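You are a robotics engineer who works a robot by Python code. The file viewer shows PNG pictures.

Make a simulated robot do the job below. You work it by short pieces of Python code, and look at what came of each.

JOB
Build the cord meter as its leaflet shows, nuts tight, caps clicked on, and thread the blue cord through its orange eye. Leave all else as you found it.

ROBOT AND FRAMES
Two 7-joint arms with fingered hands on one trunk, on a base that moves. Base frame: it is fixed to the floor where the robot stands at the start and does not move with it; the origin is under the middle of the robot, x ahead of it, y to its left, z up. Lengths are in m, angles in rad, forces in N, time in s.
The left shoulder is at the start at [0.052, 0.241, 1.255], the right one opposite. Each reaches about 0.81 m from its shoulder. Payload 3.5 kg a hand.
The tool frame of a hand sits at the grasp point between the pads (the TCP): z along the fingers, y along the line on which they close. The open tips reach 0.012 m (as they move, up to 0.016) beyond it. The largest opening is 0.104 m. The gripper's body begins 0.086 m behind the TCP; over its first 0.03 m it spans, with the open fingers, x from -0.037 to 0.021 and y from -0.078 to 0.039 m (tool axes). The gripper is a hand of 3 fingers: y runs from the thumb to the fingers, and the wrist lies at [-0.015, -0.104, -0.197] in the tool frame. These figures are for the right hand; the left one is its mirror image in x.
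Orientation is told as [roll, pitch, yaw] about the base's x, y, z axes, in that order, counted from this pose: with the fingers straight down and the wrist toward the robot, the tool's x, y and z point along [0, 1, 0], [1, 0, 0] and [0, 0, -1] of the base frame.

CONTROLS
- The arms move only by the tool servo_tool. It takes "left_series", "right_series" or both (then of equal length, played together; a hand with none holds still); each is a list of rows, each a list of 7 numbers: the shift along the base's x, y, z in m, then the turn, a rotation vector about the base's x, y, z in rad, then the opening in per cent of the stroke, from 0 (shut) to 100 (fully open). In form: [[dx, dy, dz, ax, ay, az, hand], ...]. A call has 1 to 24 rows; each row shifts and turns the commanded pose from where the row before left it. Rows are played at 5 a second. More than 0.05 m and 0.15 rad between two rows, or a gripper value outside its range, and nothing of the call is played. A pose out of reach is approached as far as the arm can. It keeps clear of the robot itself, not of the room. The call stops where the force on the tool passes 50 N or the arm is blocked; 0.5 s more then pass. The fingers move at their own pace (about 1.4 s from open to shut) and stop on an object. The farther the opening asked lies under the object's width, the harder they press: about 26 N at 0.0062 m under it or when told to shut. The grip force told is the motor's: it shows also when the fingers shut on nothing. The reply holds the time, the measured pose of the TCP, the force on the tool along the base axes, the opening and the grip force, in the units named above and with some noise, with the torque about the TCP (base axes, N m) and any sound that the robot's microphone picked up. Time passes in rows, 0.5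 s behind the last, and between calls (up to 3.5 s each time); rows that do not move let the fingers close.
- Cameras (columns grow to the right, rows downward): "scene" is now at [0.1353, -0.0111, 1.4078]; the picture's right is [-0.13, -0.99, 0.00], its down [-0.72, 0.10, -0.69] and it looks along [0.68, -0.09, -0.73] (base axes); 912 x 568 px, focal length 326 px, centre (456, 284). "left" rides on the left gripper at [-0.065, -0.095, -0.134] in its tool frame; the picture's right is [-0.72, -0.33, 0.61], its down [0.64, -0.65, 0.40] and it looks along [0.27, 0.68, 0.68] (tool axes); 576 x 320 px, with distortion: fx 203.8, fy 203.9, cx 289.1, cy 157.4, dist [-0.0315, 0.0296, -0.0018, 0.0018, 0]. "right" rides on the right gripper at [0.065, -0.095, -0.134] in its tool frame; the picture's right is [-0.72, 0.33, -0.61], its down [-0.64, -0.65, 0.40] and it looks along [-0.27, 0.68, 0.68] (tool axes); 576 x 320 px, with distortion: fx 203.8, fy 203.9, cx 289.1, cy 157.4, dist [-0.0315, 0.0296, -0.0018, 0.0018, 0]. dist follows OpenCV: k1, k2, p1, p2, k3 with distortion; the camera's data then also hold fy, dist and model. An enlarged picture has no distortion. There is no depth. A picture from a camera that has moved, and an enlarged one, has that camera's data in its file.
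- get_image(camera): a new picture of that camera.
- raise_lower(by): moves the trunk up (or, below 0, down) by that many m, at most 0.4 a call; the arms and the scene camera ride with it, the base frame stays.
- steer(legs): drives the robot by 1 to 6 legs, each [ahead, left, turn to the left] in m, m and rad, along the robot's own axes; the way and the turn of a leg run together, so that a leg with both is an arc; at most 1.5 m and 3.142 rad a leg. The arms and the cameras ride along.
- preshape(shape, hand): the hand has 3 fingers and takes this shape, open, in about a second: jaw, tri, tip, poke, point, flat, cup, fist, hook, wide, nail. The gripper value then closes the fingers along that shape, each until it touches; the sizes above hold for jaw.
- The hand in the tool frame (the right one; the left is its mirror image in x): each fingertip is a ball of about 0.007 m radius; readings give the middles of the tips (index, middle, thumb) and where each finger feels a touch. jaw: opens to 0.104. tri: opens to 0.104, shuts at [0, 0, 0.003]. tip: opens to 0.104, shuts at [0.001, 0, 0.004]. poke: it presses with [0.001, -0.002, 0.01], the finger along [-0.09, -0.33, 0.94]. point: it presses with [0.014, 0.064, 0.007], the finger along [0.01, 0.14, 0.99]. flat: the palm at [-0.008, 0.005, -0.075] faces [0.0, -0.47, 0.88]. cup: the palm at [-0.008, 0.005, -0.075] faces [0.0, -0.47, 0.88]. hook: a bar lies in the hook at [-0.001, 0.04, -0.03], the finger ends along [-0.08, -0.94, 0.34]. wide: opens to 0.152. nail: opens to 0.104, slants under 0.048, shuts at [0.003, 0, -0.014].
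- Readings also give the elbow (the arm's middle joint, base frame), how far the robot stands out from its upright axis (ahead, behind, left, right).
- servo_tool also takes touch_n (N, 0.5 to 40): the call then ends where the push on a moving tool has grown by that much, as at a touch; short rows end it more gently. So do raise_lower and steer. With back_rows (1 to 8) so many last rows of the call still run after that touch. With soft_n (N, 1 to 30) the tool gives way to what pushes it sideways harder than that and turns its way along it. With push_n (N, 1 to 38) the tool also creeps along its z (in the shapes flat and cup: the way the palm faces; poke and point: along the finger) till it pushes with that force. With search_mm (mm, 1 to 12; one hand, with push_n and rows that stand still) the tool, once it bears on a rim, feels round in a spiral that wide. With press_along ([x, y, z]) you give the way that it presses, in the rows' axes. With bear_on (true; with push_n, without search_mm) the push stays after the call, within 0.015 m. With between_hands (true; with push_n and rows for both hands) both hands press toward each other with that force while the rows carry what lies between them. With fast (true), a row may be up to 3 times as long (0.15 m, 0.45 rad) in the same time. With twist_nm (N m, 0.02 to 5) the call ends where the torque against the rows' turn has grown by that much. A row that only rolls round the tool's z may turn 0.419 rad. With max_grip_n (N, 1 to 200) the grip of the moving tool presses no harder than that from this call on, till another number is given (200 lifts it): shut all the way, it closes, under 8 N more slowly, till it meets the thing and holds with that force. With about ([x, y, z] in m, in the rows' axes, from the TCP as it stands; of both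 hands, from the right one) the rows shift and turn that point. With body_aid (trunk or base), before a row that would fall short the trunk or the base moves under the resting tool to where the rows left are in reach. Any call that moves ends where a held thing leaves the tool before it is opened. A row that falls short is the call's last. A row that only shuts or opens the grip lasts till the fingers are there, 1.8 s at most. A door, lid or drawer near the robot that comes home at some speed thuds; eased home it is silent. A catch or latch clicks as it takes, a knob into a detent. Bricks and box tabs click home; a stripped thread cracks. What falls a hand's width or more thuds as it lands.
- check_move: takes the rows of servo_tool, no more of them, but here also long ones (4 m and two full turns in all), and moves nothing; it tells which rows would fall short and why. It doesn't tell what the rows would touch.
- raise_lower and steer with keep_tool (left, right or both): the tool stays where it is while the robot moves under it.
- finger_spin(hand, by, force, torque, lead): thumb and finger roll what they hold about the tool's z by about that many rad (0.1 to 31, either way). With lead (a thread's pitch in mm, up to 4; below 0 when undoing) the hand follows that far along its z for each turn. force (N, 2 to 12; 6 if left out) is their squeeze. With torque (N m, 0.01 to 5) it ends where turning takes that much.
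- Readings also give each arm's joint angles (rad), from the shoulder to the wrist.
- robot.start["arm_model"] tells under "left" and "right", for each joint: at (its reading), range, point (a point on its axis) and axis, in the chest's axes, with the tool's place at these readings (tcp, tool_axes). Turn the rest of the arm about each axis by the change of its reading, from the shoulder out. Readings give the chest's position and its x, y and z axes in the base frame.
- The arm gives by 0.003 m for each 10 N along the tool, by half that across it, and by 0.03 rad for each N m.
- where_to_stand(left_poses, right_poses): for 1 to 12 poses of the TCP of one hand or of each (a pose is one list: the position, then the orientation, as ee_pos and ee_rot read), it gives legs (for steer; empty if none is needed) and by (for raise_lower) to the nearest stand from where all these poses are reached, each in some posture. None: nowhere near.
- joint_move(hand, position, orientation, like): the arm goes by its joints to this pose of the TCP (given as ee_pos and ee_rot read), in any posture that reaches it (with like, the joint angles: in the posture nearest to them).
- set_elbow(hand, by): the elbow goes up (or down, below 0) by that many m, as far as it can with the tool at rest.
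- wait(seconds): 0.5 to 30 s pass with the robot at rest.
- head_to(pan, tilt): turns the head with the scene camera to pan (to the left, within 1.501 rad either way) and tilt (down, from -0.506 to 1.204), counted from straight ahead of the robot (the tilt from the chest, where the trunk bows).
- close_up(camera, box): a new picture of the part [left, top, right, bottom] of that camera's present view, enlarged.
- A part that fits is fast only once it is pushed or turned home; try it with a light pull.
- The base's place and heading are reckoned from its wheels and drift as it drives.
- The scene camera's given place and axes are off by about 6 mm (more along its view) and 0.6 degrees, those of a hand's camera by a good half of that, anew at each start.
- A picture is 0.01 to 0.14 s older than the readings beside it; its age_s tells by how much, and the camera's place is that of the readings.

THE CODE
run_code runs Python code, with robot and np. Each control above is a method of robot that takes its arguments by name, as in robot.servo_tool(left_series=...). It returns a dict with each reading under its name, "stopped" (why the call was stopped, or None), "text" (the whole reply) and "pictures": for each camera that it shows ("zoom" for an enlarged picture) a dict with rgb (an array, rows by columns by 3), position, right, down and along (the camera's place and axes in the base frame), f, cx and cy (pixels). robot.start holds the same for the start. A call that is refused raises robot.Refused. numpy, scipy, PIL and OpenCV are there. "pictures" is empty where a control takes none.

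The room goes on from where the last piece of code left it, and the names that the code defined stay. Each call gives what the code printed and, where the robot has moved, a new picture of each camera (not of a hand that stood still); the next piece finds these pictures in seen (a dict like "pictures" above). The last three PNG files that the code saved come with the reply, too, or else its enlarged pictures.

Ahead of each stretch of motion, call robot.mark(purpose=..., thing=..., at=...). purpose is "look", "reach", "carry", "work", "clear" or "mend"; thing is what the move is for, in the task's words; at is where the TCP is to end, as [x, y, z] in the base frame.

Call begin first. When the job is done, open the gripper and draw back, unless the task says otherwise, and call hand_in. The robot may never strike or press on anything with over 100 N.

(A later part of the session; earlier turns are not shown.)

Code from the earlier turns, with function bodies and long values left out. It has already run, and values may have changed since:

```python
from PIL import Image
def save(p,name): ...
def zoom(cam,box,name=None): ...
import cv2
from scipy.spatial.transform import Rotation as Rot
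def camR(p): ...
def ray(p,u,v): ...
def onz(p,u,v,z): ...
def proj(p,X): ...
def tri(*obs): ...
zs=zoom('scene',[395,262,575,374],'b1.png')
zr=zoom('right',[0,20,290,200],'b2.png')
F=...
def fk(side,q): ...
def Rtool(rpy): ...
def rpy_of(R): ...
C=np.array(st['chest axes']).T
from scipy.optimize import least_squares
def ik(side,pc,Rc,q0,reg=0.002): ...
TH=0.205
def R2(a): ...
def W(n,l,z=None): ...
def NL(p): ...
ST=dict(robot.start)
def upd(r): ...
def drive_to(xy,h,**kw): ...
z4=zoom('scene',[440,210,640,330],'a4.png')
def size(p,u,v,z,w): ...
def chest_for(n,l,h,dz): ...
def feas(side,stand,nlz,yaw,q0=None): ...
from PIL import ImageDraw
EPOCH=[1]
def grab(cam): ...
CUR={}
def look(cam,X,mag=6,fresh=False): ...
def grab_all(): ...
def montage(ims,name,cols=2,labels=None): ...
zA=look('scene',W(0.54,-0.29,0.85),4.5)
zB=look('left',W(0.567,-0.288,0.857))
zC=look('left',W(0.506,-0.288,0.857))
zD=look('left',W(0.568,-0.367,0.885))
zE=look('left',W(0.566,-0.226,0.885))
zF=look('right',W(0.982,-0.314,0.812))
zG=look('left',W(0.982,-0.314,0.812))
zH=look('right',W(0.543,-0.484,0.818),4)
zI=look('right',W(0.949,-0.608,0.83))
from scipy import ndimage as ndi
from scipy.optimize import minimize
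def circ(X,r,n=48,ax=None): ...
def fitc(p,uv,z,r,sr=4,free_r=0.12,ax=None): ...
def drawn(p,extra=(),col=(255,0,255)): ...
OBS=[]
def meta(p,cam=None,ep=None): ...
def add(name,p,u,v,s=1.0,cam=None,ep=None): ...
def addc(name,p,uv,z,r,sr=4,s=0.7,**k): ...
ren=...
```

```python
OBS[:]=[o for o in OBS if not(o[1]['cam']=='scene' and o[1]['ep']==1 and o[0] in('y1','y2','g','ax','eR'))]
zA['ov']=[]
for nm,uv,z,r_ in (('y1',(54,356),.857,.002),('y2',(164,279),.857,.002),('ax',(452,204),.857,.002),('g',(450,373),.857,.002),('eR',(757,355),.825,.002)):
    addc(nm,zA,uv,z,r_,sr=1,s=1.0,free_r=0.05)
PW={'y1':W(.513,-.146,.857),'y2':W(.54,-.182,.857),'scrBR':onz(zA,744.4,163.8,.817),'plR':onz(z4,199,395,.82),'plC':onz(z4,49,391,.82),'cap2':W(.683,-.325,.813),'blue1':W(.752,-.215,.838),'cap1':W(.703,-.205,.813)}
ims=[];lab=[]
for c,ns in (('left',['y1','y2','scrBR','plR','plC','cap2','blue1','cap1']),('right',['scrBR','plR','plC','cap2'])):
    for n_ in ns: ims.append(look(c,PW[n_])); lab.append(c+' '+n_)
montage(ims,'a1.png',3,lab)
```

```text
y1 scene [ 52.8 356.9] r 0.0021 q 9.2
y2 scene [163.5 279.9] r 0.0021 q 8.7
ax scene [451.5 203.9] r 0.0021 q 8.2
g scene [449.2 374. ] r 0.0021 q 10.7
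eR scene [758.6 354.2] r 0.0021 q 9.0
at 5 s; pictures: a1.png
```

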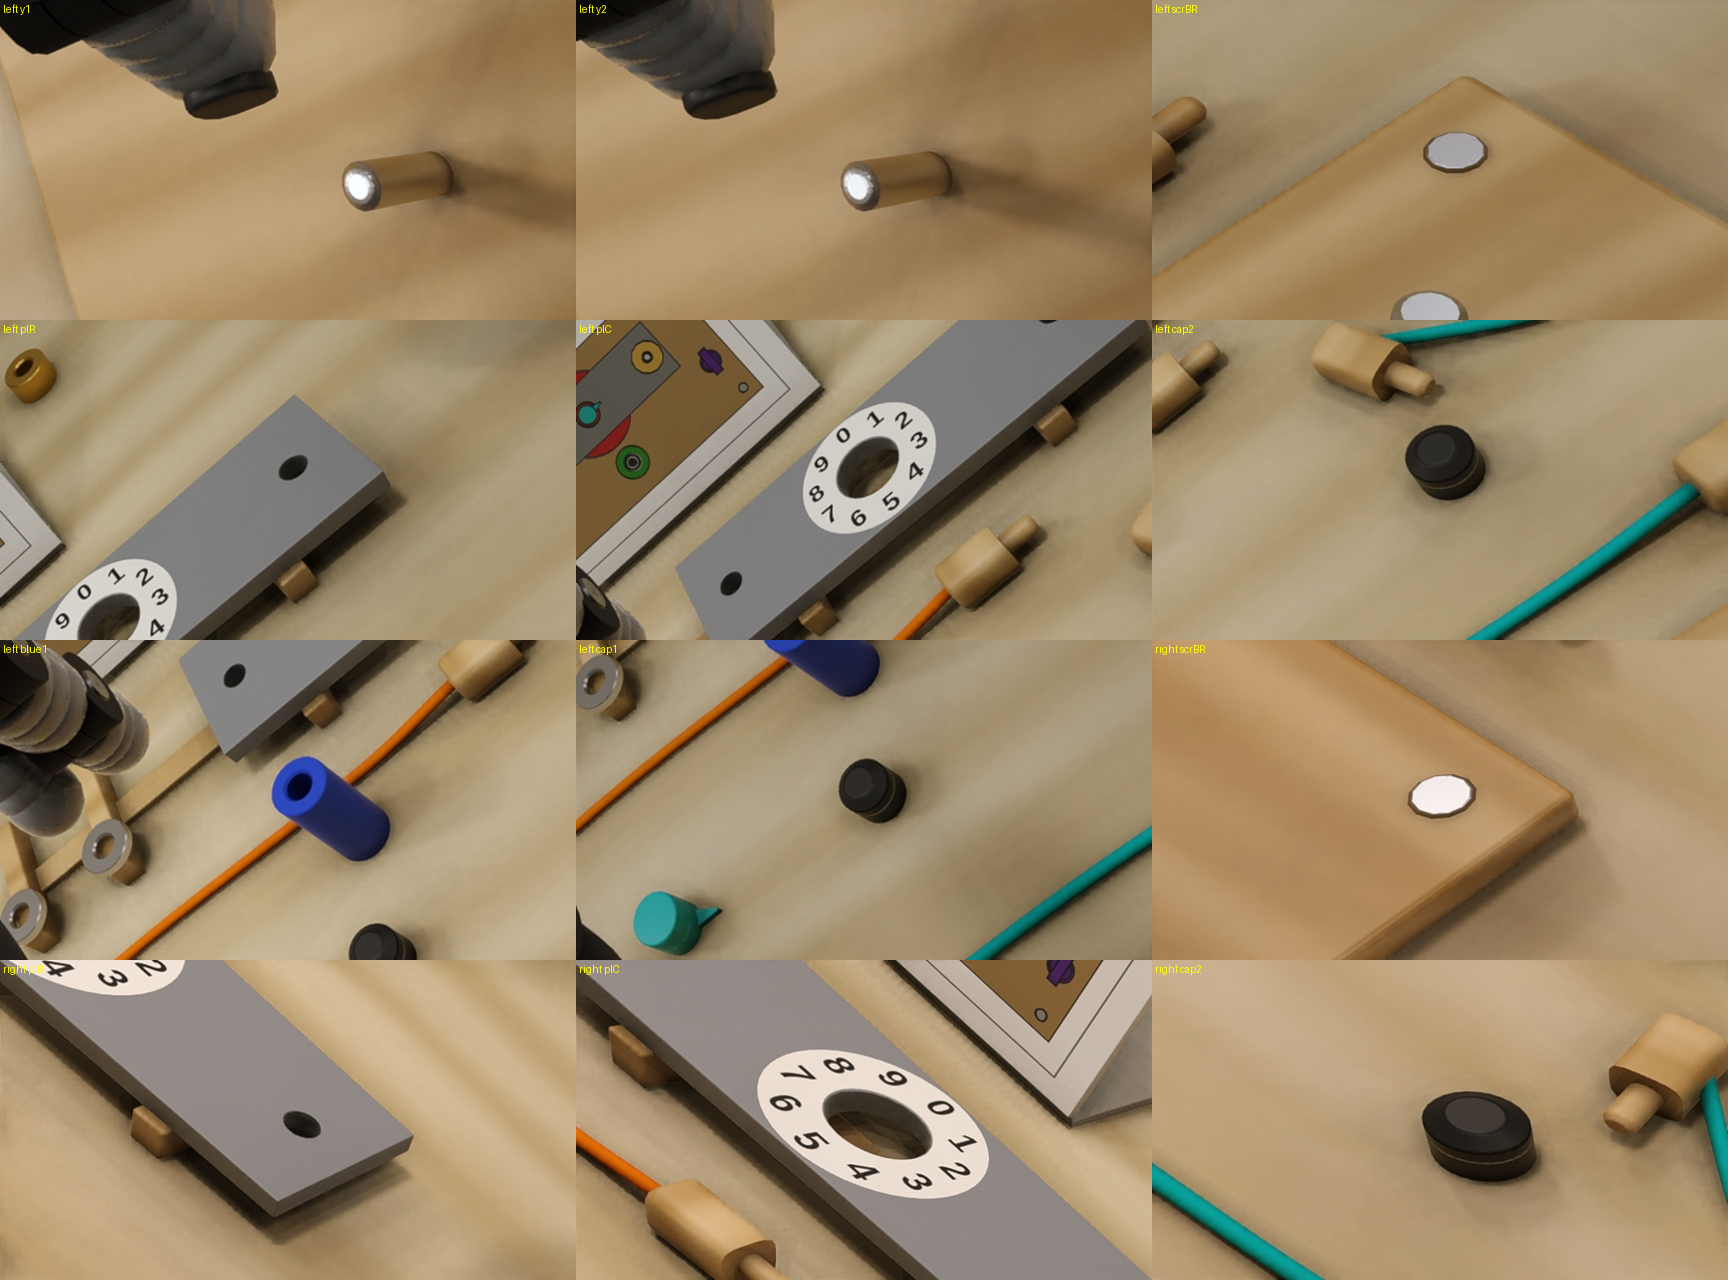

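```python
addc('y2',ims[1],(281,186),.857,.002)
addc('scrBR',ims[2],(304,151),.817,.004,free_r=.05)
addc('plR',ims[3],(293,147),.82,.005); addc('plC',ims[4],(293,148),.82,.012)
addc('blue1',ims[6],(299,146),.838,.01)
addc('scrBR',ims[8],(290,155),.817,.004,free_r=.05); addc('plR',ims[9],(301,164),.82,.005); addc('plC',ims[10],(302,164),.82,.012)
addc('cap2',ims[5],(286,129),.815,.0055); addc('cap2',ims[11],(321,154),.815,.0055)
addc('plR',z4,(199,395),.82,.005,sr=2); addc('plC',z4,(49,390),.82,.012,sr=2)
CAMS=['scene','left','right']
CAL={c:np.zeros(6) for c in CAMS}; DR={}; PT={}
ZP={}   # name -> (z, sigma) priors
SAMEZ=[['y1','y2','g'],['sL','sR'],['scrBL','scrBR','scrFR','scrFL'],['plR','plC','plL'],['eL','eR']]
def cor(p,cal=None,cam=None):
    cam=cam or p['cam']; d=(cal or CAL)[cam]; R=camR(p)
    U,_,Vt=np.linalg.svd(R); R=U@Vt
    q=dict(p); Rn=Rot.from_rotvec(d[3:]).as_matrix().T@R
    q['position']=np.array(p['position'])+R.T@d[:3]; q['right'],q['down'],q['along']=Rn
    return q
def toep(X,d):   # reference world -> epoch frame ; rotation about the board centre
    c=W(0.55,-0.25,0.8); return Rot.from_rotvec(d[3:6]).as_matrix()@(np.asarray(X)-c)+c+d[:3]
def fromep(X,d):
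    c=W(0.55,-0.25,0.8); return Rot.from_rotvec(d[3:6]).as_matrix().T@(np.asarray(X)-c-d[:3])+c
def BA(verbose=True,ref=1):
    from collections import Counter
    cnt=Counter(o[0] for o in OBS)
    names=[n for n in cnt if cnt[n]>=2 or n in ZP]
    eps=sorted({o[1]['ep'] for o in OBS}-{ref})
    obs=[o for o in OBS if o[0] in names]
    for n in names:
        if n not in PT:
            oo=[o for o in obs if o[0]==n]
            PT[n]=tri(*[(o[1],o[2],o[3]) for o in oo])[0] if n not in ZP else onz(oo[0][1],oo[0][2],oo[0][3],ZP[n][0])
    x0=np.concatenate([CAL[c] for c in CAMS]+[DR.get(e,np.zeros(6)) for e in eps]+[PT[n] for n in names])
    Rr=[];
    for o in obs:
        U,_,Vt=np.linalg.svd(camR(o[1])); Rr.append(U@Vt)
    Rr=np.array(Rr); Pp=np.array([o[1]['position'] for o in obs]); ci=np.array([CAMS.index(o[1]['cam']) for o in obs]); ni=np.array([names.index(o[0]) for o in obs])
    ei=np.array([eps.index(o[1]['ep'])+1 if o[1]['ep']!=ref else 0 for o in obs])
    xy=np.array([[(o[2]-o[1]['cx'])/o[1]['f'],(o[3]-o[1]['cy'])/o[1]['f']] for o in obs]); ff=np.array([o[1]['f'] for o in obs]); sg=np.array([o[4] for o in obs])
    c0=W(0.55,-0.25,0.8)
    def parts(x):
        cal=x[:18].reshape(3,6); dr=np.vstack([np.zeros(6),x[18:18+6*len(eps)].reshape(-1,6)]); P=x[18+6*len(eps):].reshape(-1,3); return cal,dr,P
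    def res(x,raw=False):
        cal,dr,P=parts(x)
        X=np.einsum('nij,nj->ni',Rot.from_rotvec(dr[:,3:]).as_matrix()[ei],P[ni]-c0)+c0+dr[ei,:3]
        c=np.einsum('nij,nj->ni',Rr,X-Pp)-cal[ci,:3]
        c=np.einsum('nji,nj->ni',Rot.from_rotvec(cal[:,3:]).as_matrix()[ci],c)
        e=(c[:,:2]/c[:,2:]-xy)*c[:,2:]   # metres
        if raw: return e
        s=np.sqrt((sg/ff*c[:,2])**2+0.00015**2+(0.0004*c[:,2])**2)
        out=[(e/s[:,None]).ravel(),(cal[0]/[.004,.004,.006,.007,.007,.007]),(cal[1:]/[.0022,.0022,.003,.004,.004,.004]).ravel(),(dr[1:]/[.01,.01,.0003,.0005,.0005,.02]).ravel()]
        for g in SAMEZ:
            k=[names.index(n) for n in g if n in names]
            if len(k)>1: out.append((P[k,2]-P[k,2].mean())/0.0001)
        out.append([(P[names.index(n),2]-z)/s_ for n,(z,s_) in ZP.items() if n in names])
        return np.concatenate(out)
    s=least_squares(res,x0,loss='soft_l1',f_scale=2.0,x_scale=1e-3)
    cal,dr,P=parts(s.x)
    for i,c in enumerate(CAMS): CAL[c]=cal[i]
    DR[ref]=np.zeros(6)
    for i,e in enumerate(eps): DR[e]=dr[i+1]
    for i,n in enumerate(names): PT[n]=P[i]
    e=res(s.x,True); en=np.linalg.norm(e,axis=1)
    try: sd=np.sqrt(np.diag(np.linalg.inv(s.jac.T@s.jac)))
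    except Exception: sd=np.zeros(len(s.x))
    if verbose:
        for i,c in enumerate(CAMS): print(c,np.round(CAL[c]*1e3,2),'sd',np.round(sd[6*i:6*i+6]*1e3,1))
        print('ep',EPOCH[0],np.round(DR.get(EPOCH[0],np.zeros(6))*1e3,2),'rms mm',round(float(np.sqrt((en**2).mean())*1e3),2))
        print('worst',[(obs[i][0],obs[i][1]['cam'],obs[i][1]['ep'],round(en[i]*1e3,2)) for i in np.argsort(-en)[:5]])
    global SD; SD={n:sd[18+6*len(eps)+3*i:][:3] for i,n in enumerate(names)}
    return en,obs
def P_(n): return toep(PT[n],DR.get(EPOCH[0],np.zeros(6)))
BA()
for n in PT: print(n,NL(PT[n]),np.round(SD[n]*1e3,1))
print(DR)
```

```text
y2 left [279.7 184.6] r 0.00224 q 9.4
scrBR left [302.9 150.5] r 0.00381 q 9.7
plR left [292.6 147.2] r 0.0048 q 10.2
plC left [290.7 146.8] r 0.01216 q 12.3
blue1 left [298.3 145.7] r 0.00992 q 8.9
scrBR right [289.3 154.4] r 0.0038 q 12.4
plR right [301.7 164.1] r 0.0048 q 10.9
plC right [302.2 163.9] r 0.01224 q 12.5
cap2 left [289.9 124.6] r 0.00615 q 4.8
cap2 right [317.4 151.5] r 0.00559 q 5.2
plR scene [199.1 394.9] r 0.00472 q 11.3
plC scene [ 48.9 390. ] r 0.01212 q 13.6
scene [-2.46  0.24  2.96  5.09  8.72  2.33] sd [2.3 2.  3.  2.7 3.1 2.8]
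left [ 0.89 -1.68  0.3  -2.15 -3.06 -3.31] sd [1.6 1.7 2.1 2.6 3.  2.8]
right [ 0.29 -0.21 -0.86  1.33  5.52 -0.86] sd [1.8 1.6 2.2 2.9 3.5 2.7]
ep 1 [0. 0. 0. 0. 0. 0.] rms mm 0.85
worst [('cap2', 'left', 0, np.float64(3.84)), ('cap2', 'right', 0, np.float64(3.32)), ('cap2', 'scene', 0, np.float64(2.46)), ('teal', 'left', 0, np.float64(1.95)), ('yel1', 'right', 0, np.float64(1.38))]
scrBL [ 0.6102 -0.0995  0.8184] [2.4 3.4 3.9]
scrBR [ 0.6059 -0.4135  0.8184] [2.3 1.6 3.9]
scrFR [ 0.4888 -0.412   0.8184] [1.8 1.6 3.9]
scrFL [ 0.4927 -0.0974  0.8184] [2.1 3.2 3.9]
y1 [ 0.515  -0.1478  0.8592] [1.8 2.8 3.6]
y2 [ 0.5426 -0.1837  0.8592] [1.8 2.6 3.6]
sL [ 0.5702 -0.2274  0.8877] [1.9 2.3 3.4]
ax [ 0.5692 -0.2899  0.8643] [2.  1.9 3.7]
g [ 0.509  -0.2892  0.8592] [1.7 1.8 3.6]
sR [ 0.5687 -0.3662  0.8877] [2.  1.6 3.4]
eL [ 0.5301 -0.1043  0.8268] [2.1 3.2 4.1]
eR [ 0.5263 -0.4065  0.8268] [2.  1.7 4.1]
yel1 [ 0.6703 -0.1411  0.8339] [3.5 3.2 4.5]
green [ 0.5441 -0.4846  0.8226] [2.  1.7 4. ]
teal [ 0.7147 -0.1273  0.816 ] [4.  3.5 4.8]
cap1 [ 0.7075 -0.2088  0.815 ] [4.5 2.8 5.1]
cap2 [ 0.6892 -0.3312  0.8187] [2.8 1.9 3.9]
brass [ 0.9903 -0.3193  0.812 ] [5.6 2.8 4.1]
plR [ 0.8241 -0.3561  0.8204] [3.9 2.1 3.9]
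plC [ 0.8271 -0.2793  0.8204] [3.9 2.5 3.9]
{1: array([0., 0., 0., 0., 0., 0.]), 0: array([-0.0036,  0.0031, -0.0001,  0.    ,  0.0001,  0.0021])}
at 5 s; pictures: none, as the robot has not moved
```

```python
OBS[:]=[(o[0],o[1],o[2],o[3],8.0) if (o[1]['ep']==0 and o[0] in('cap1','cap2','teal','yel1','green')) else o for o in OBS]
from scipy.spatial.transform import Slerp
def pose(h): return np.array(ST[h+'_ee_pos'],float),Rtool(ST[h+'_ee_rot'])
def RY(yaw,roll=0,pitch=0): return Rot.from_euler('z',TH).as_matrix()@Rtool([roll,pitch,yaw])
OPEN={'left':100,'right':100}
def pct(w): return float(np.clip(w/0.104*100,0,100))
def dense(h,pts,R=None,blend=0.03,Rfrac=(0,1)):
    p0,R0_=pose(h); P=[p0]+[np.array(p,float) for p in pts]
    D=[P[0]]
    for i in range(1,len(P)-1):
        a,b,c=P[i-1],P[i],P[i+1]; la,lc=np.linalg.norm(b-a),np.linalg.norm(c-b)
        if la<1e-6 or lc<1e-6: continue
        s=b+(a-b)/la*min(blend,la/2); e=b+(c-b)/lc*min(blend,lc/2)
        for t in np.linspace(0,1,12): D.append((1-t)**2*s+2*t*(1-t)*b+t*t*e)
    D.append(P[-1]); D=np.array(D)
    L=np.r_[0,np.cumsum(np.linalg.norm(np.diff(D,axis=0),axis=1))]
    rv=Rot.from_matrix((R if R is not None else R0_)@R0_.T).as_rotvec()
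    return D,L,rv,Rfrac
def rows_of(h,dn,n,op,opfrac=(0,1)):
    D,L,rv,Rf=dn; t=np.linspace(0,1,n+1)
    u=t if n<3 else 0.45*t+0.55*(3*t**2-2*t**3)
    P=np.stack([np.interp(u*L[-1],L+np.arange(len(L))*1e-9,D[:,k]) for k in range(3)],1)
    a=np.clip((u-Rf[0])/(Rf[1]-Rf[0]),0,1)
    o0=OPEN[h]; o=o0+((op if op is not None else o0)-o0)*np.clip((t-opfrac[0])/(opfrac[1]-opfrac[0]),0,1)
    return [list(map(float,np.r_[P[i+1]-P[i],rv*(a[i+1]-a[i]),o[i+1]])) for i in range(n)]
def brief(r,hs=('left','right')):
    if r.get('stopped'): print('STOPPED:',r['stopped'])
    known=set(robot.start.keys())
    for k in r:
        if k not in known: print(k,':',r[k])
    for h in hs:
        if h+'_ee_pos' in r:
            rp=np.array(r[h+'_ee_rot'])-[0,0,TH]
            print(h,'NL',NL(r[h+'_ee_pos']),'rpy',rp,'F',r[h+'_force'],'T',r[h+'_torque'],'w',r[h+'_width'],'g',r[h+'_grip_force'],'el',np.round(NL(r[h+'_elbow']),2),'q',r[h+'_joint angles'])
def servo(**kw):
    r=upd(robot.servo_tool(**kw))
    for h in('left','right'):
        if h+'_series' in kw: OPEN[h]=kw[h+'_series'][-1][6]
    return r
def move(left=None,right=None,v=0.045,w=0.14,check=True,dry=False,**kw):
    """each: dict(pts=[...],R=,op=,blend=,Rfrac=,opfrac=)"""
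    spec={h:s for h,s in(('left',left),('right',right)) if s}
    dn={h:dense(h,s['pts'],s.get('R'),s.get('blend',0.03),s.get('Rfrac',(0,1))) for h,s in spec.items()}
    for n in range(1,80):
        rows={h:rows_of(h,dn[h],n,spec[h].get('op'),spec[h].get('opfrac',(0,1))) for h in spec}
        if all(np.linalg.norm(x[:3])<=v and np.linalg.norm(x[3:6])<=w for h in rows for x in rows[h]): break
    if (check or dry) and n<=24:
        c=robot.check_move(**{h+'_series':rows[h] for h in rows})['text']
        if dry: print(n,'rows',c); return
        if 'every row is in reach' not in c: print('NOT MOVED:',c); raise RuntimeError('reach')
    elif dry: print(n,'rows'); return
    k=int(np.ceil(n/24)); step=int(np.ceil(n/k))
    for i in range(0,n,step):
        r=servo(**{h+'_series':rows[h][i:i+step] for h in rows},**kw)
        if r.get('stopped'): break
    brief(r,list(spec)); return r
def base_to(n,l,h,**kw):
    r=drive_to(W(n,l),TH+h,**kw); old=DR[EPOCH[0]].copy(); EPOCH[0]+=1; DR[EPOCH[0]]=old
    x,y,hh=r['robot x, y, heading']; print('base',NL([x,y]),round(hh-TH,3),'t',r['time']); brief(r); return r
robot.mark(purpose='reach',thing='brass spacer',at=list(W(0.763,-0.303,1.02)))
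r=base_to(0.225,-0.27,0.52)
r=upd(robot.head_to(pan=-0.45,tilt=0.85))
```

```text
base [ 0.2267 -0.2772] 0.519 t 6.8
left NL [ 0.545  -0.0194  0.9875] rpy [-0.003  0.001  0.519] F [0.4, 0.9, 0.8] T [0.01, -0.05, -0.03] w 0.1036 g 0.1 el [ 0.27 -0.01  0.98] q [0.41, -0.052, -0.634, 2.238, -0.251, -1.988, 0.494]
right NL [ 0.7589 -0.3037  1.021 ] rpy [-0.005  0.002  0.521] F [-0.6, 0.5, 0.3] T [-0.01, 0.0, -0.01] w 0.1034 g 0.1 el [ 0.57 -0.55  1.03] q [0.436, 0.614, -0.086, 2.251, 0.567, -1.801, 0.442]
at 8 s; pictures: scene, right, left
```

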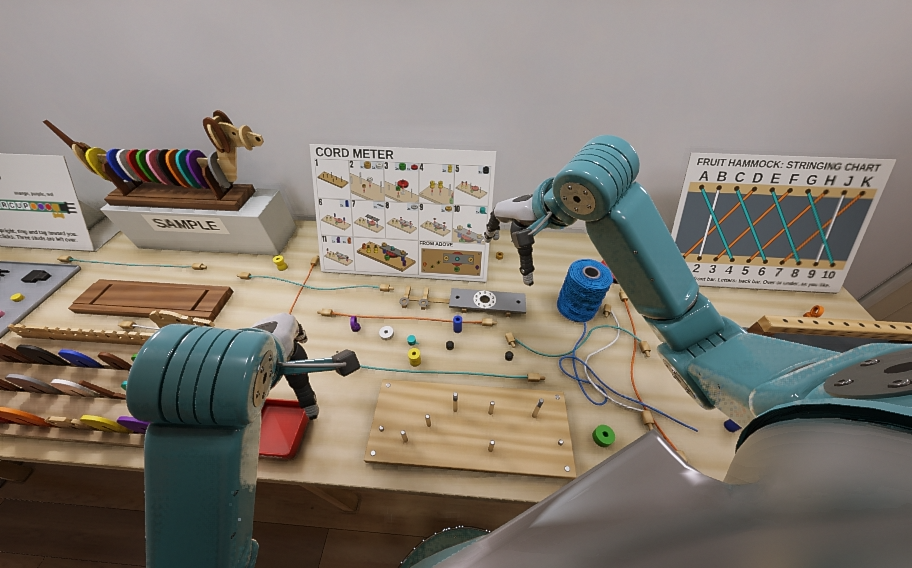

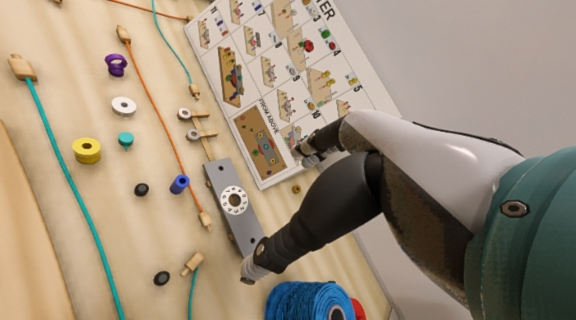

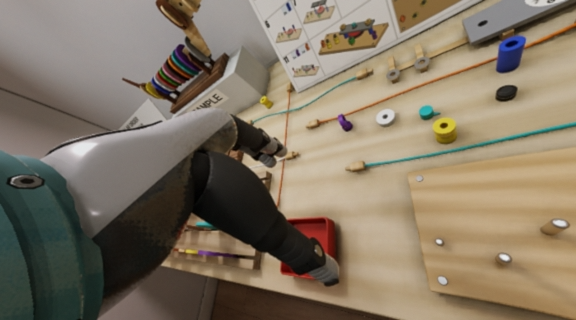

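```python
RAD=dict(y1=.002,y2=.002,ax=.002,g=.002,sL=.003,sR=.003,eL=.002,eR=.002,scrBL=.0038,scrBR=.0038,scrFR=.0038,scrFL=.0038,plR=.0048,plL=.0048,plC=.0121,brass=.0099,blue1=.0099,green=.0159,white=.0145,yel1=.0125,teal=.009,cap1=.0055,cap2=.0055)
def lookc(cam,X,mag=6):
    p=cor(CUR[cam]); H,Wd=p['rgb'].shape[:2]
    if np.dot(np.array(X)-p['position'],p['along'])<0.02: return None
    u,v=proj(p,X)
    if not(2<u<Wd-2 and 2<v<H-2): return None
    w,h=Wd/mag/2,H/mag/2
    u=min(max(u,w),Wd-w); v=min(max(v,h),H-h)
    z=robot.close_up(camera=cam,box=[float(u-w),float(v-h),float(u+w),float(v+h)])['pictures']['zoom']
    z['cam']=cam; z['ep']=EPOCH[0]; return z
def crop(im,c,half=70,scale=2):
    x,y=int(round(c[0])),int(round(c[1])); return im.crop((x-half,y-half,x+half,y+half)).resize((2*half*scale,2*half*scale),Image.LANCZOS)
PEND=[]
def observe(spec,sr=8,name='o.png',cols=6):
    PEND.clear(); tiles=[];lab=[]
    for cam,ns in spec.items():
        grab(cam)
        for n in ns:
            X=P_(n); mag=6
            z=lookc(cam,X,mag)
            if z is None: print(n,cam,'out of view'); continue
            zc=cor(z); uv=proj(zc,X); rp=RAD[n]*z['f']/np.dot(X-zc['position'],zc['along'])
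            if rp>110:
                z=lookc(cam,X,6*110/rp); zc=cor(z); uv=proj(zc,X); rp=RAD[n]*z['f']/np.dot(X-zc['position'],zc['along'])
            c,rr,q=fitc(zc,uv,X[2],RAD[n],sr,free_r=0.06)
            k=len(PEND); PEND.append((n,meta(z),c[0],c[1],0.7))
            half=int(max(30,rp*1.9)); t=crop(drawn(zc),c,half,1).resize((240,240),Image.LANCZOS)
            tiles.append(t); lab.append(f'{k} {n} {cam[0]} d{np.linalg.norm(c-uv):.1f} r{rr*1e3:.2f} q{q:.1f}')
    if tiles: montage(tiles,name,cols,lab)
def accept(skip=(),ba=True):
    OBS.extend(o for k,o in enumerate(PEND) if k not in skip); PEND.clear()
    if ba: BA()
grab_all()
sc=cor(CUR['scene']); rc=cor(CUR['right']); lc=cor(CUR['left'])
for n,o in dict(white=[(sc,386.5,330.5),(rc,124,105),(lc,386,116)],plL=[(sc,458.5,296),(rc,220.5,168),(lc,483,23)],yel1=[(sc,414,352.5),(rc,87,146),(lc,444.5,124)],teal=[(sc,411.5,338),(rc,125,138),(lc,427,109)],blue1=[(sc,457.5,318),(rc,184.5,180),(lc,512,42)]).items():
    X,e=tri(*o); print(n,NL(X),e); PT[n]=fromep(X,DR[EPOCH[0]])
observe({'scene':['y1','y2','ax','g','sL','sR','scrBL','scrBR','scrFL','scrFR','plL','plC','plR','brass','white','yel1','green','blue1'],'right':['plL','plC','brass','white','yel1','blue1','teal'],'left':['scrBL','scrFL','eL','y1','y2','white','yel1','teal','plL','blue1']},sr=12)
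```

```text
white [ 0.7304 -0.0713  0.817 ] [0.0006, 0.0007, 0.0013]
plL [ 0.8287 -0.2174  0.8249] [0.0022, 0.0014, 0.0009]
yel1 [ 0.6714 -0.1408  0.8376] [0.0006, 0.0006, 0.0004]
teal [ 0.7139 -0.1282  0.8212] [0.0006, 0.0002, 0.0005]
blue1 [ 0.7559 -0.2213  0.8428] [0.001, 0.0013, 0.0008]
at 8 s; pictures: o.png
```

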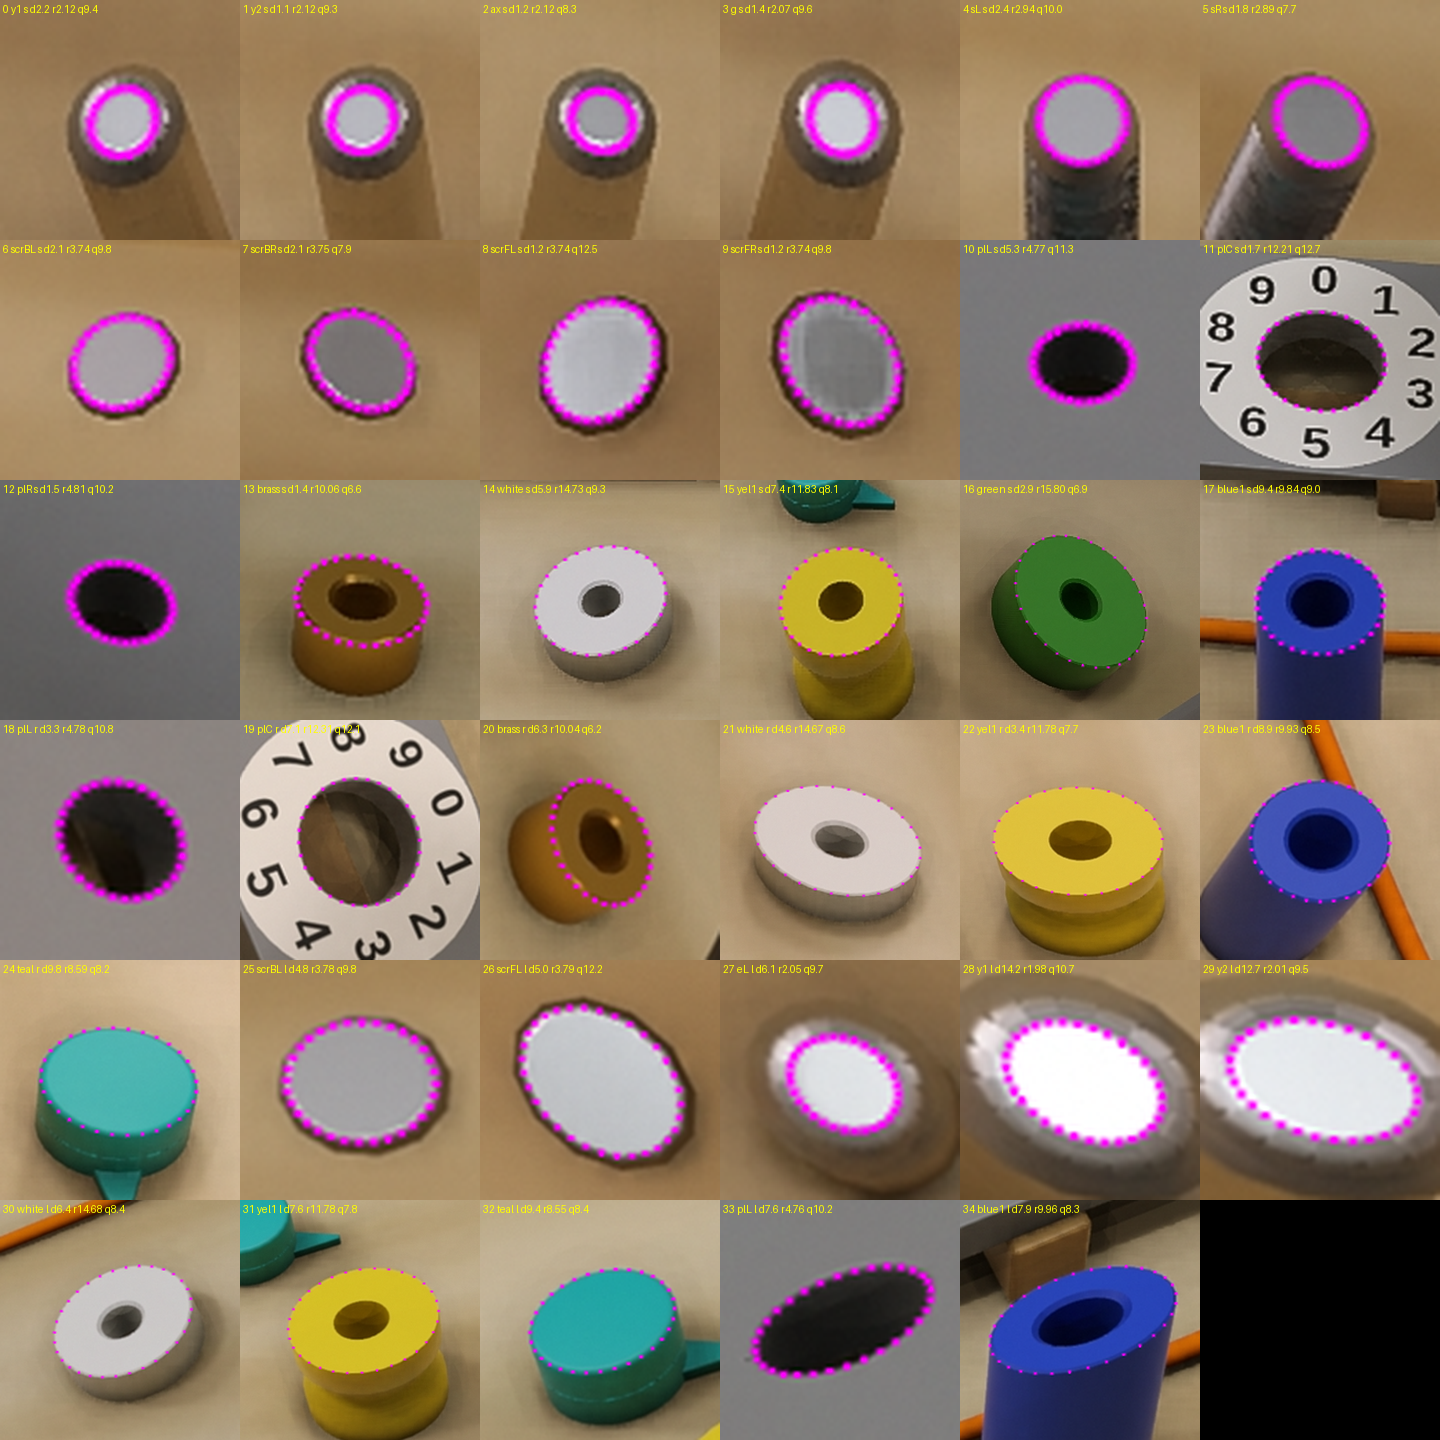

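```python
RAD.update(white=.0147,yel1=.0118,teal=.0086,brass=.010)
OBS[:]=[o for o in OBS if not(o[0]=='cap2')]
accept()
for n in PT:
    if n in SD: print(n,NL(P_(n)),np.round(SD[n]*1e3,1))
z=zoom('scene',[740,270,912,370],'a1.png')
z=zoom('scene',[0,230,200,350],'a2.png')
z=zoom('left',[100,40,330,170],'a3.png')
```

```text
scene [-3.29 -1.82  2.58  3.47  6.63  4.13] sd [1.3 1.7 1.6 2.1 2.4 2.2]
left [-0.59 -1.65  1.54 -2.85 -4.98  0.06] sd [1.2 1.2 1.9 2.3 2.1 2. ]
right [ 0.02 -0.38 -0.36  2.6   2.05  2.84] sd [1.6 1.2 2.2 2.6 2.7 1.9]
ep 2 [ 0.09 -0.15  0.3   0.14 -0.07  0.85] rms mm 0.71
worst [('teal', 'left', 0, np.float64(3.24)), ('yel1', 'right', 0, np.float64(2.37)), ('yel1', 'left', 0, np.float64(2.15)), ('sR', 'right', 0, np.float64(1.78)), ('eL', 'right', 0, np.float64(1.47))]
scrBL [ 0.6108 -0.0962  0.8186] [1.9 1.8 3. ]
scrBR [ 0.6069 -0.4111  0.8185] [2.2 1.  3. ]
scrFR [ 0.4896 -0.4098  0.8185] [1.5 0.9 3. ]
scrFL [ 0.4933 -0.0949  0.8185] [1.3 1.6 3. ]
y1 [ 0.5165 -0.145   0.8586] [1.4 1.4 2.9]
y2 [ 0.544  -0.181   0.8586] [1.6 1.3 2.9]
sL [ 0.5718 -0.225   0.887 ] [1.7 1.2 2.8]
ax [ 0.5708 -0.2878  0.8632] [1.8 1.  3. ]
g [ 0.5103 -0.2869  0.8586] [1.5 0.8 2.9]
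sR [ 0.5702 -0.3644  0.887 ] [1.9 0.9 2.8]
eL [ 0.531  -0.1015  0.8266] [1.5 1.6 3.2]
eR [ 0.5273 -0.4044  0.8266] [1.8 1.  3.2]
yel1 [ 0.6713 -0.1374  0.8349] [2.3 1.8 3. ]
green [ 0.5448 -0.4825  0.8218] [2.  1.2 3.1]
teal [ 0.7158 -0.1236  0.8175] [2.5 1.9 3.1]
cap1 [ 0.709  -0.2058  0.8146] [16.6  3.8 15.9]
brass [ 0.991  -0.3171  0.8125] [4.5 2.  3.2]
plR [ 0.8247 -0.3539  0.8212] [3.4 1.5 3.1]
plC [ 0.8278 -0.2771  0.8212] [3.4 1.6 3.1]
white [ 0.731  -0.067   0.8143] [2.6 2.3 3.2]
plL [ 0.8302 -0.2144  0.8212] [3.3 1.9 3.1]
blue1 [ 0.7535 -0.219   0.8419] [2.8 1.6 2.9]
at 8 s; pictures: a1.png, a2.png, a3.png
```

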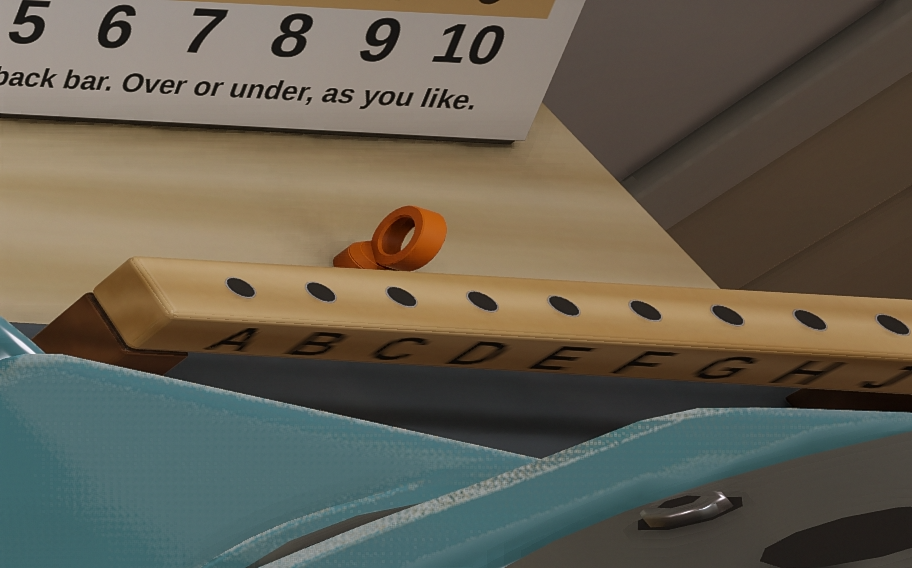

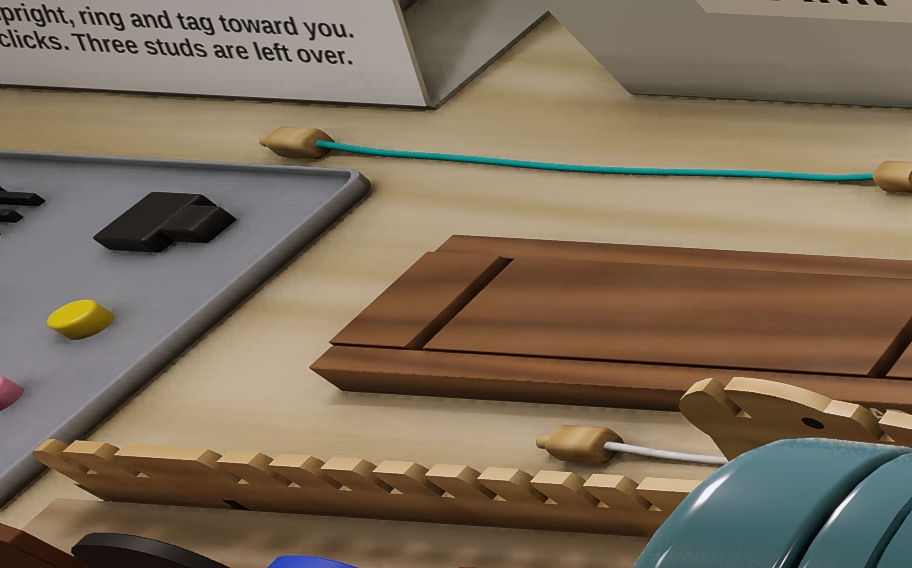

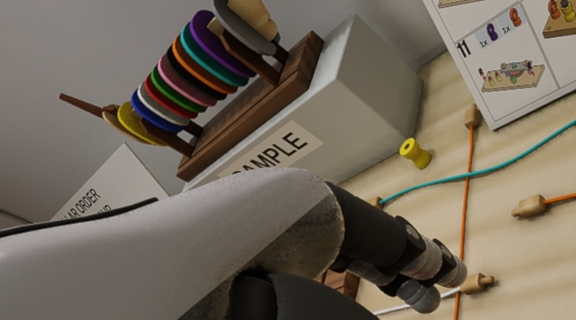

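```python
OBS[:]=[o for o in OBS if not(o[1]['ep']==0 and o[4]>=8)]
b=NL(P_('brass')); wh=NL(P_('white'))
robot.mark(purpose='reach',thing='brass spacer and white spacer',at=list(W(b[0]-0.025,b[1]-0.025,0.865)))
r=move(right=dict(pts=[W(0.86,-0.36,0.96),W(b[0]-0.025,b[1]-0.025,0.865)],R=RY(0.0),op=pct(0.040),Rfrac=(0,0.7),blend=0.06),
       left=dict(pts=[W(0.66,-0.04,0.94),W(wh[0]-0.005,wh[1]+0.003,0.865)],R=RY(-0.55),op=pct(0.046),blend=0.06))
print(r['right_fingertips'],r['left_fingertips'])
```

```text
left joints allow a turn about the tool's z of : [0.524, -1.222]
right joints allow a turn about the tool's z of : [1.047, -1.047]
left NL [ 0.7263 -0.0672  0.8653] rpy [ 0.005  0.    -0.546] F [0.3, 0.4, 0.1] T [-0.01, 0.02, 0.0] w 0.0623 g 0.1 el [0.37 0.05 1.06] q [0.911, -0.03, -0.876, 1.051, 0.798, -1.038, -0.365]
right NL [ 0.9652 -0.3431  0.865 ] rpy [-0.004  0.001  0.004] F [0.7, 0.3, 0.1] T [0.01, -0.02, 0.01] w 0.0429 g 0.2 el [ 0.61 -0.48  1.04] q [0.703, 0.447, -0.176, 1.14, 0.164, -1.154, 0.518]
[[0.0063, 0.0266, 0.0037], [-0.011, 0.0288, 0.0031], [0.0003, -0.0307, 0.0029]] [[-0.0056, 0.0464, 0.0064], [0.0107, 0.0297, 0.0039], [0.0003, -0.0309, 0.0029]]
at 11 s; pictures: scene, right, left
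```

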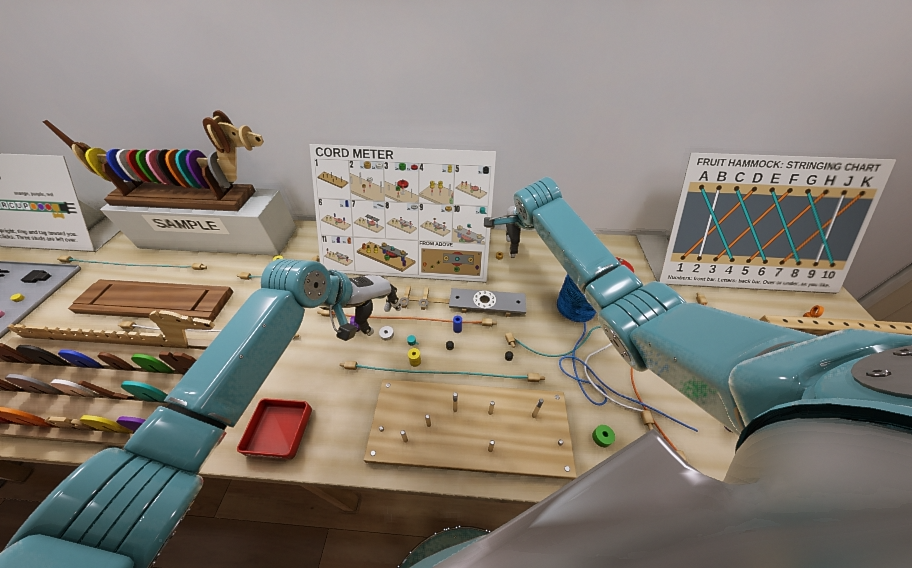

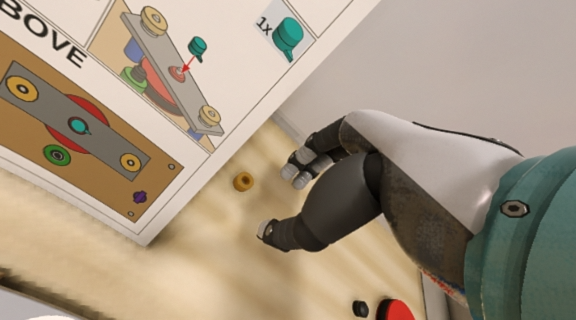

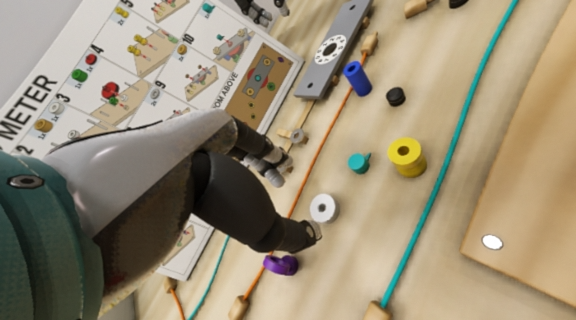

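```python
print(r['text'])
observe({'right':['brass'],'left':['white','yel1','teal','blue1','plL','plC','scrBL'],'scene':['white','brass']},sr=14)
zc3=zoom('right',[320,270,416,320],'a1.png'); zc3['cam']='right'; zc3['ep']=EPOCH[0]
z=zoom('left',[220,120,380,290],'a2.png')
```

```text
time: 10.5
left_ee_pos: [0.7248, 0.0821, 0.8653]
left_ee_rot: [0.005, 0.0, -0.341]
left_force: [0.3, 0.4, 0.1]
left_torque: [-0.01, 0.02, 0.0]
left_width: 0.0623
left_grip_force: 0.1
left_shape: jaw
left_fingertips: [[-0.0056, 0.0464, 0.0064], [0.0107, 0.0297, 0.0039], [0.0003, -0.0309, 0.0029]]
left_joint angles: [0.911, -0.03, -0.876, 1.051, 0.798, -1.038, -0.365]
left_elbow: [0.3525, 0.1232, 1.0613]
right_ee_pos: [1.0148, -0.1394, 0.865]
right_ee_rot: [-0.004, 0.001, 0.209]
right_force: [0.7, 0.3, 0.1]
right_torque: [0.01, -0.02, 0.01]
right_width: 0.0429
right_grip_force: 0.2
right_shape: jaw
right_fingertips: [[0.0063, 0.0266, 0.0037], [-0.011, 0.0288, 0.0031], [0.0003, -0.0307, 0.0029]]
right_joint angles: [0.703, 0.447, -0.176, 1.14, 0.164, -1.154, 0.518]
right_elbow: [0.6962, -0.3455, 1.0449]
left joints allow a turn about the tool's z of: [0.524, -1.222]
right joints allow a turn about the tool's z of: [1.047, -1.047]
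trunk travel left (down, up): [-0.351, 0.403]
robot x, y, heading: [0.2783, -0.2252, 0.724]
stands out: [0.664, 0.24, 0.304, 0.477]
chest position: [0.2985, -0.2003, 1.2576]
chest axes: [[0.7467, 0.659, -0.0902], [-0.6617, 0.7498, 0.0], [0.0676, 0.0596, 0.9959]]
head pan, tilt: [-0.452, 0.85]
at 11 s; pictures: o.png, a1.png, a2.png
```

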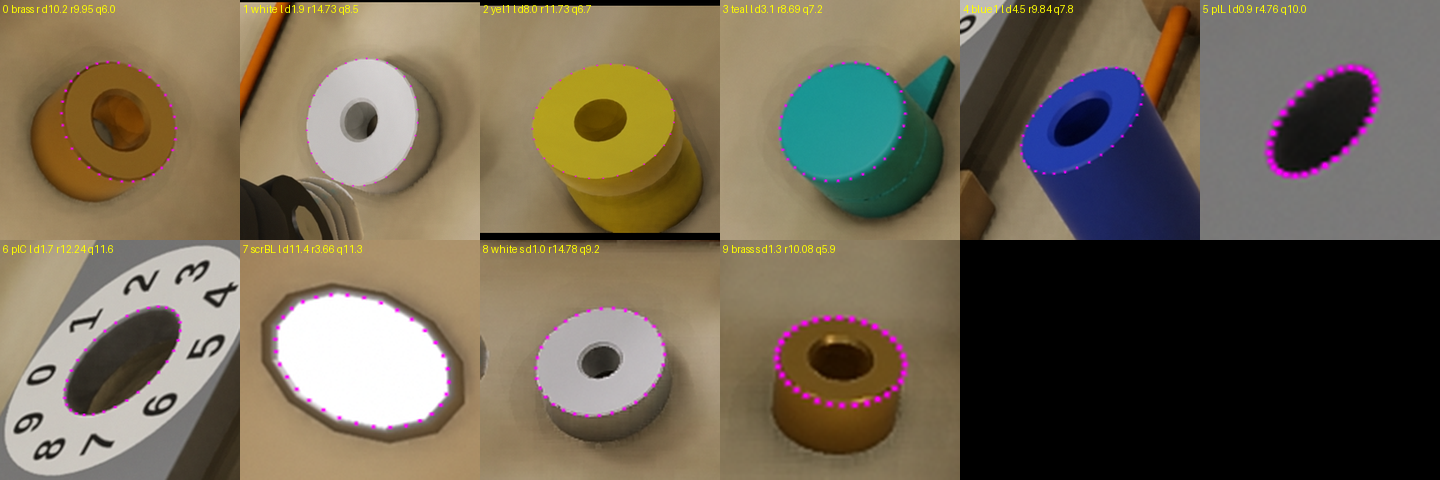

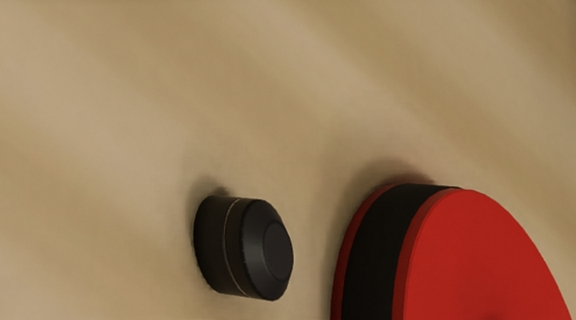

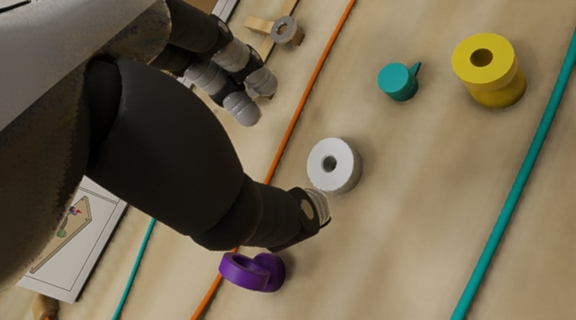

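```python
accept()
for n in ('brass','white','g','ax'): print(n,NL(P_(n)),np.round(SD[n]*1e3,1))
def bottom_z(cam,n,r,zs_,mag=6):
    X=P_(n); z=lookc(cam,X-[0,0,.005],mag); zc=cor(z)
    img=ndi.gaussian_filter(np.asarray(z['rgb']).astype(float),(0.8,0.8,0))
    d=zc['position']-X; a0=np.arctan2(d[1],d[0]); a=a0+np.linspace(-1.1,1.1,40); out=[]
    for zz in zs_:
        E=proj(zc,np.c_[X[0]+r*np.cos(a),X[1]+r*np.sin(a),np.full(40,zz)]); T=np.gradient(E,axis=0); N=np.c_[T[:,1],-T[:,0]]; N/=np.linalg.norm(N,axis=1)[:,None]
        A,B=E+N,E-N
        dd=np.stack([ndi.map_coordinates(img[:,:,k],[A[:,1],A[:,0]],order=1,mode='nearest')-ndi.map_coordinates(img[:,:,k],[B[:,1],B[:,0]],order=1,mode='nearest') for k in range(3)],1)
        out.append(np.mean(np.sqrt(np.linalg.norm(dd,axis=1))))
    zb=zs_[int(np.argmax(out))]; print(n,cam,'bottom',round(zb,4),'height',round(X[2]-zb,4))
    return drawn(z,[proj(zc,circ([X[0],X[1],zb],r,64)),proj(zc,circ(X,r,64))])
zs_=np.arange(0.792,0.808,0.0001)
montage([bottom_z('right','brass',.010,zs_),bottom_z('left','white',.015,zs_),bottom_z('left','teal',.009,zs_),bottom_z('left','blue1',.010,zs_,4)],'a1.png')
print(NL(onz(cor(zc3),277,252,0.817)))
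```

```text
scene [-3.05 -2.98  3.1   1.37  8.58  7.01] sd [1.1 1.5 1.4 1.6 1.8 1.3]
left [ 0.01 -2.74  1.82 -2.62 -3.5   3.69] sd [1.1 0.9 1.3 1.4 1.7 1.2]
right [ 0.68 -0.04  0.28 -1.26  1.17  4.51] sd [1.2 0.9 1.3 2.  1.3 1.3]
ep 2 [-0.22 -0.17  0.35  0.08 -0.06  0.83] rms mm 0.52
worst [('sR', 'right', 0, np.float64(1.86)), ('scrBR', 'right', 0, np.float64(1.59)), ('eL', 'left', 0, np.float64(1.39)), ('eL', 'right', 0, np.float64(1.37)), ('scrFR', 'right', 0, np.float64(1.23))]
brass [ 0.9895 -0.3195  0.8123] [0.9 0.6 2.2]
white [ 0.7316 -0.0683  0.8138] [0.7 0.5 2. ]
g [ 0.5103 -0.2875  0.8583] [0.3 0.3 1.9]
ax [ 0.5709 -0.2885  0.8626] [0.4 0.3 2.1]
brass right bottom 0.8011 height 0.0112
white left bottom 0.8021 height 0.0117
teal left bottom 0.8029 height 0.0139
blue1 left bottom 0.8019 height 0.0391
[ 0.9479 -0.5299  0.817 ]
at 11 s; pictures: a1.png
```

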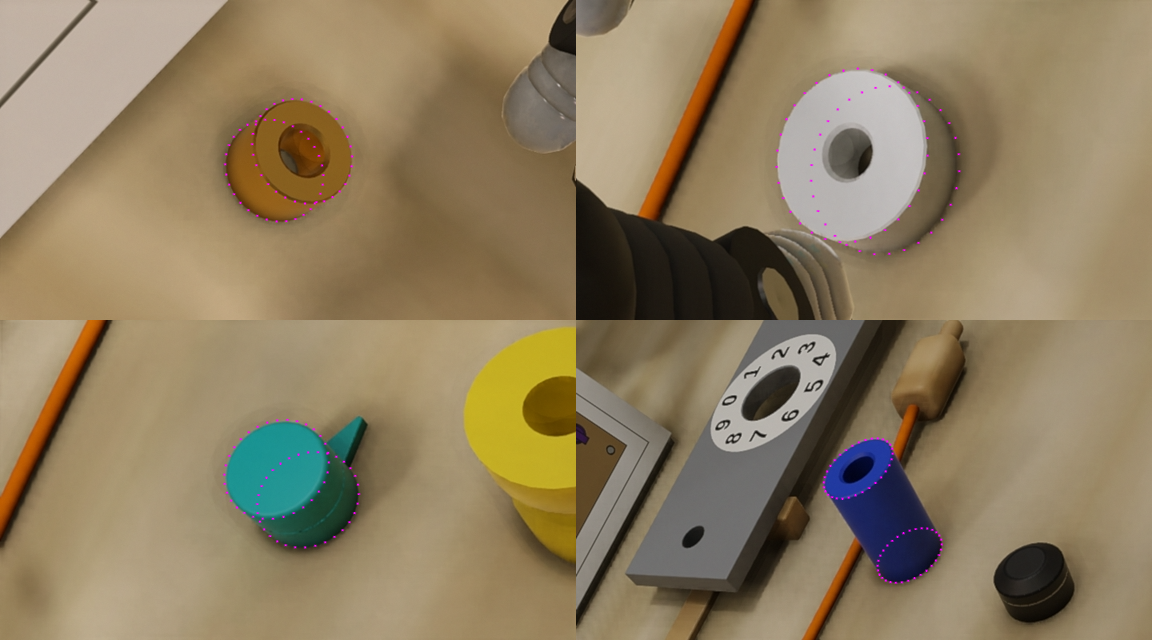

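```python
za=lookc('right',W(0.895,-0.285,0.803)); zb=lookc('scene',W(0.895,-0.285,0.803)); zc_=lookc('scene',W(1.055,-0.285,1.056)); zd=lookc('left',W(0.99,-0.32,0.93),4)
montage([za,zb,zd,zc_],'a1.png')
```

```text
Traceback (most recent call last):
  File "code30", line 3, in <module>
    montage([za,zb,zd,zc_],'a1.png')
    ~~~~~~~^^^^^^^^^^^^^^^^^^^^^^^^^
  File "code20", line 18, in montage
    w=max(i.width for i in ims);h=max(i.height for i in ims);rows=(len(ims)+cols-1)//cols
  File "code20", line 18, in <genexpr>
    w=max(i.width for i in ims);h=max(i.height for i in ims);rows=(len(ims)+cols-1)//cols
          ^^^^^^^
AttributeError: 'NoneType' object has no attribute 'width'
at 11 s; pictures: 171_zoom.png, 172_zoom.png, 173_zoom.png
```

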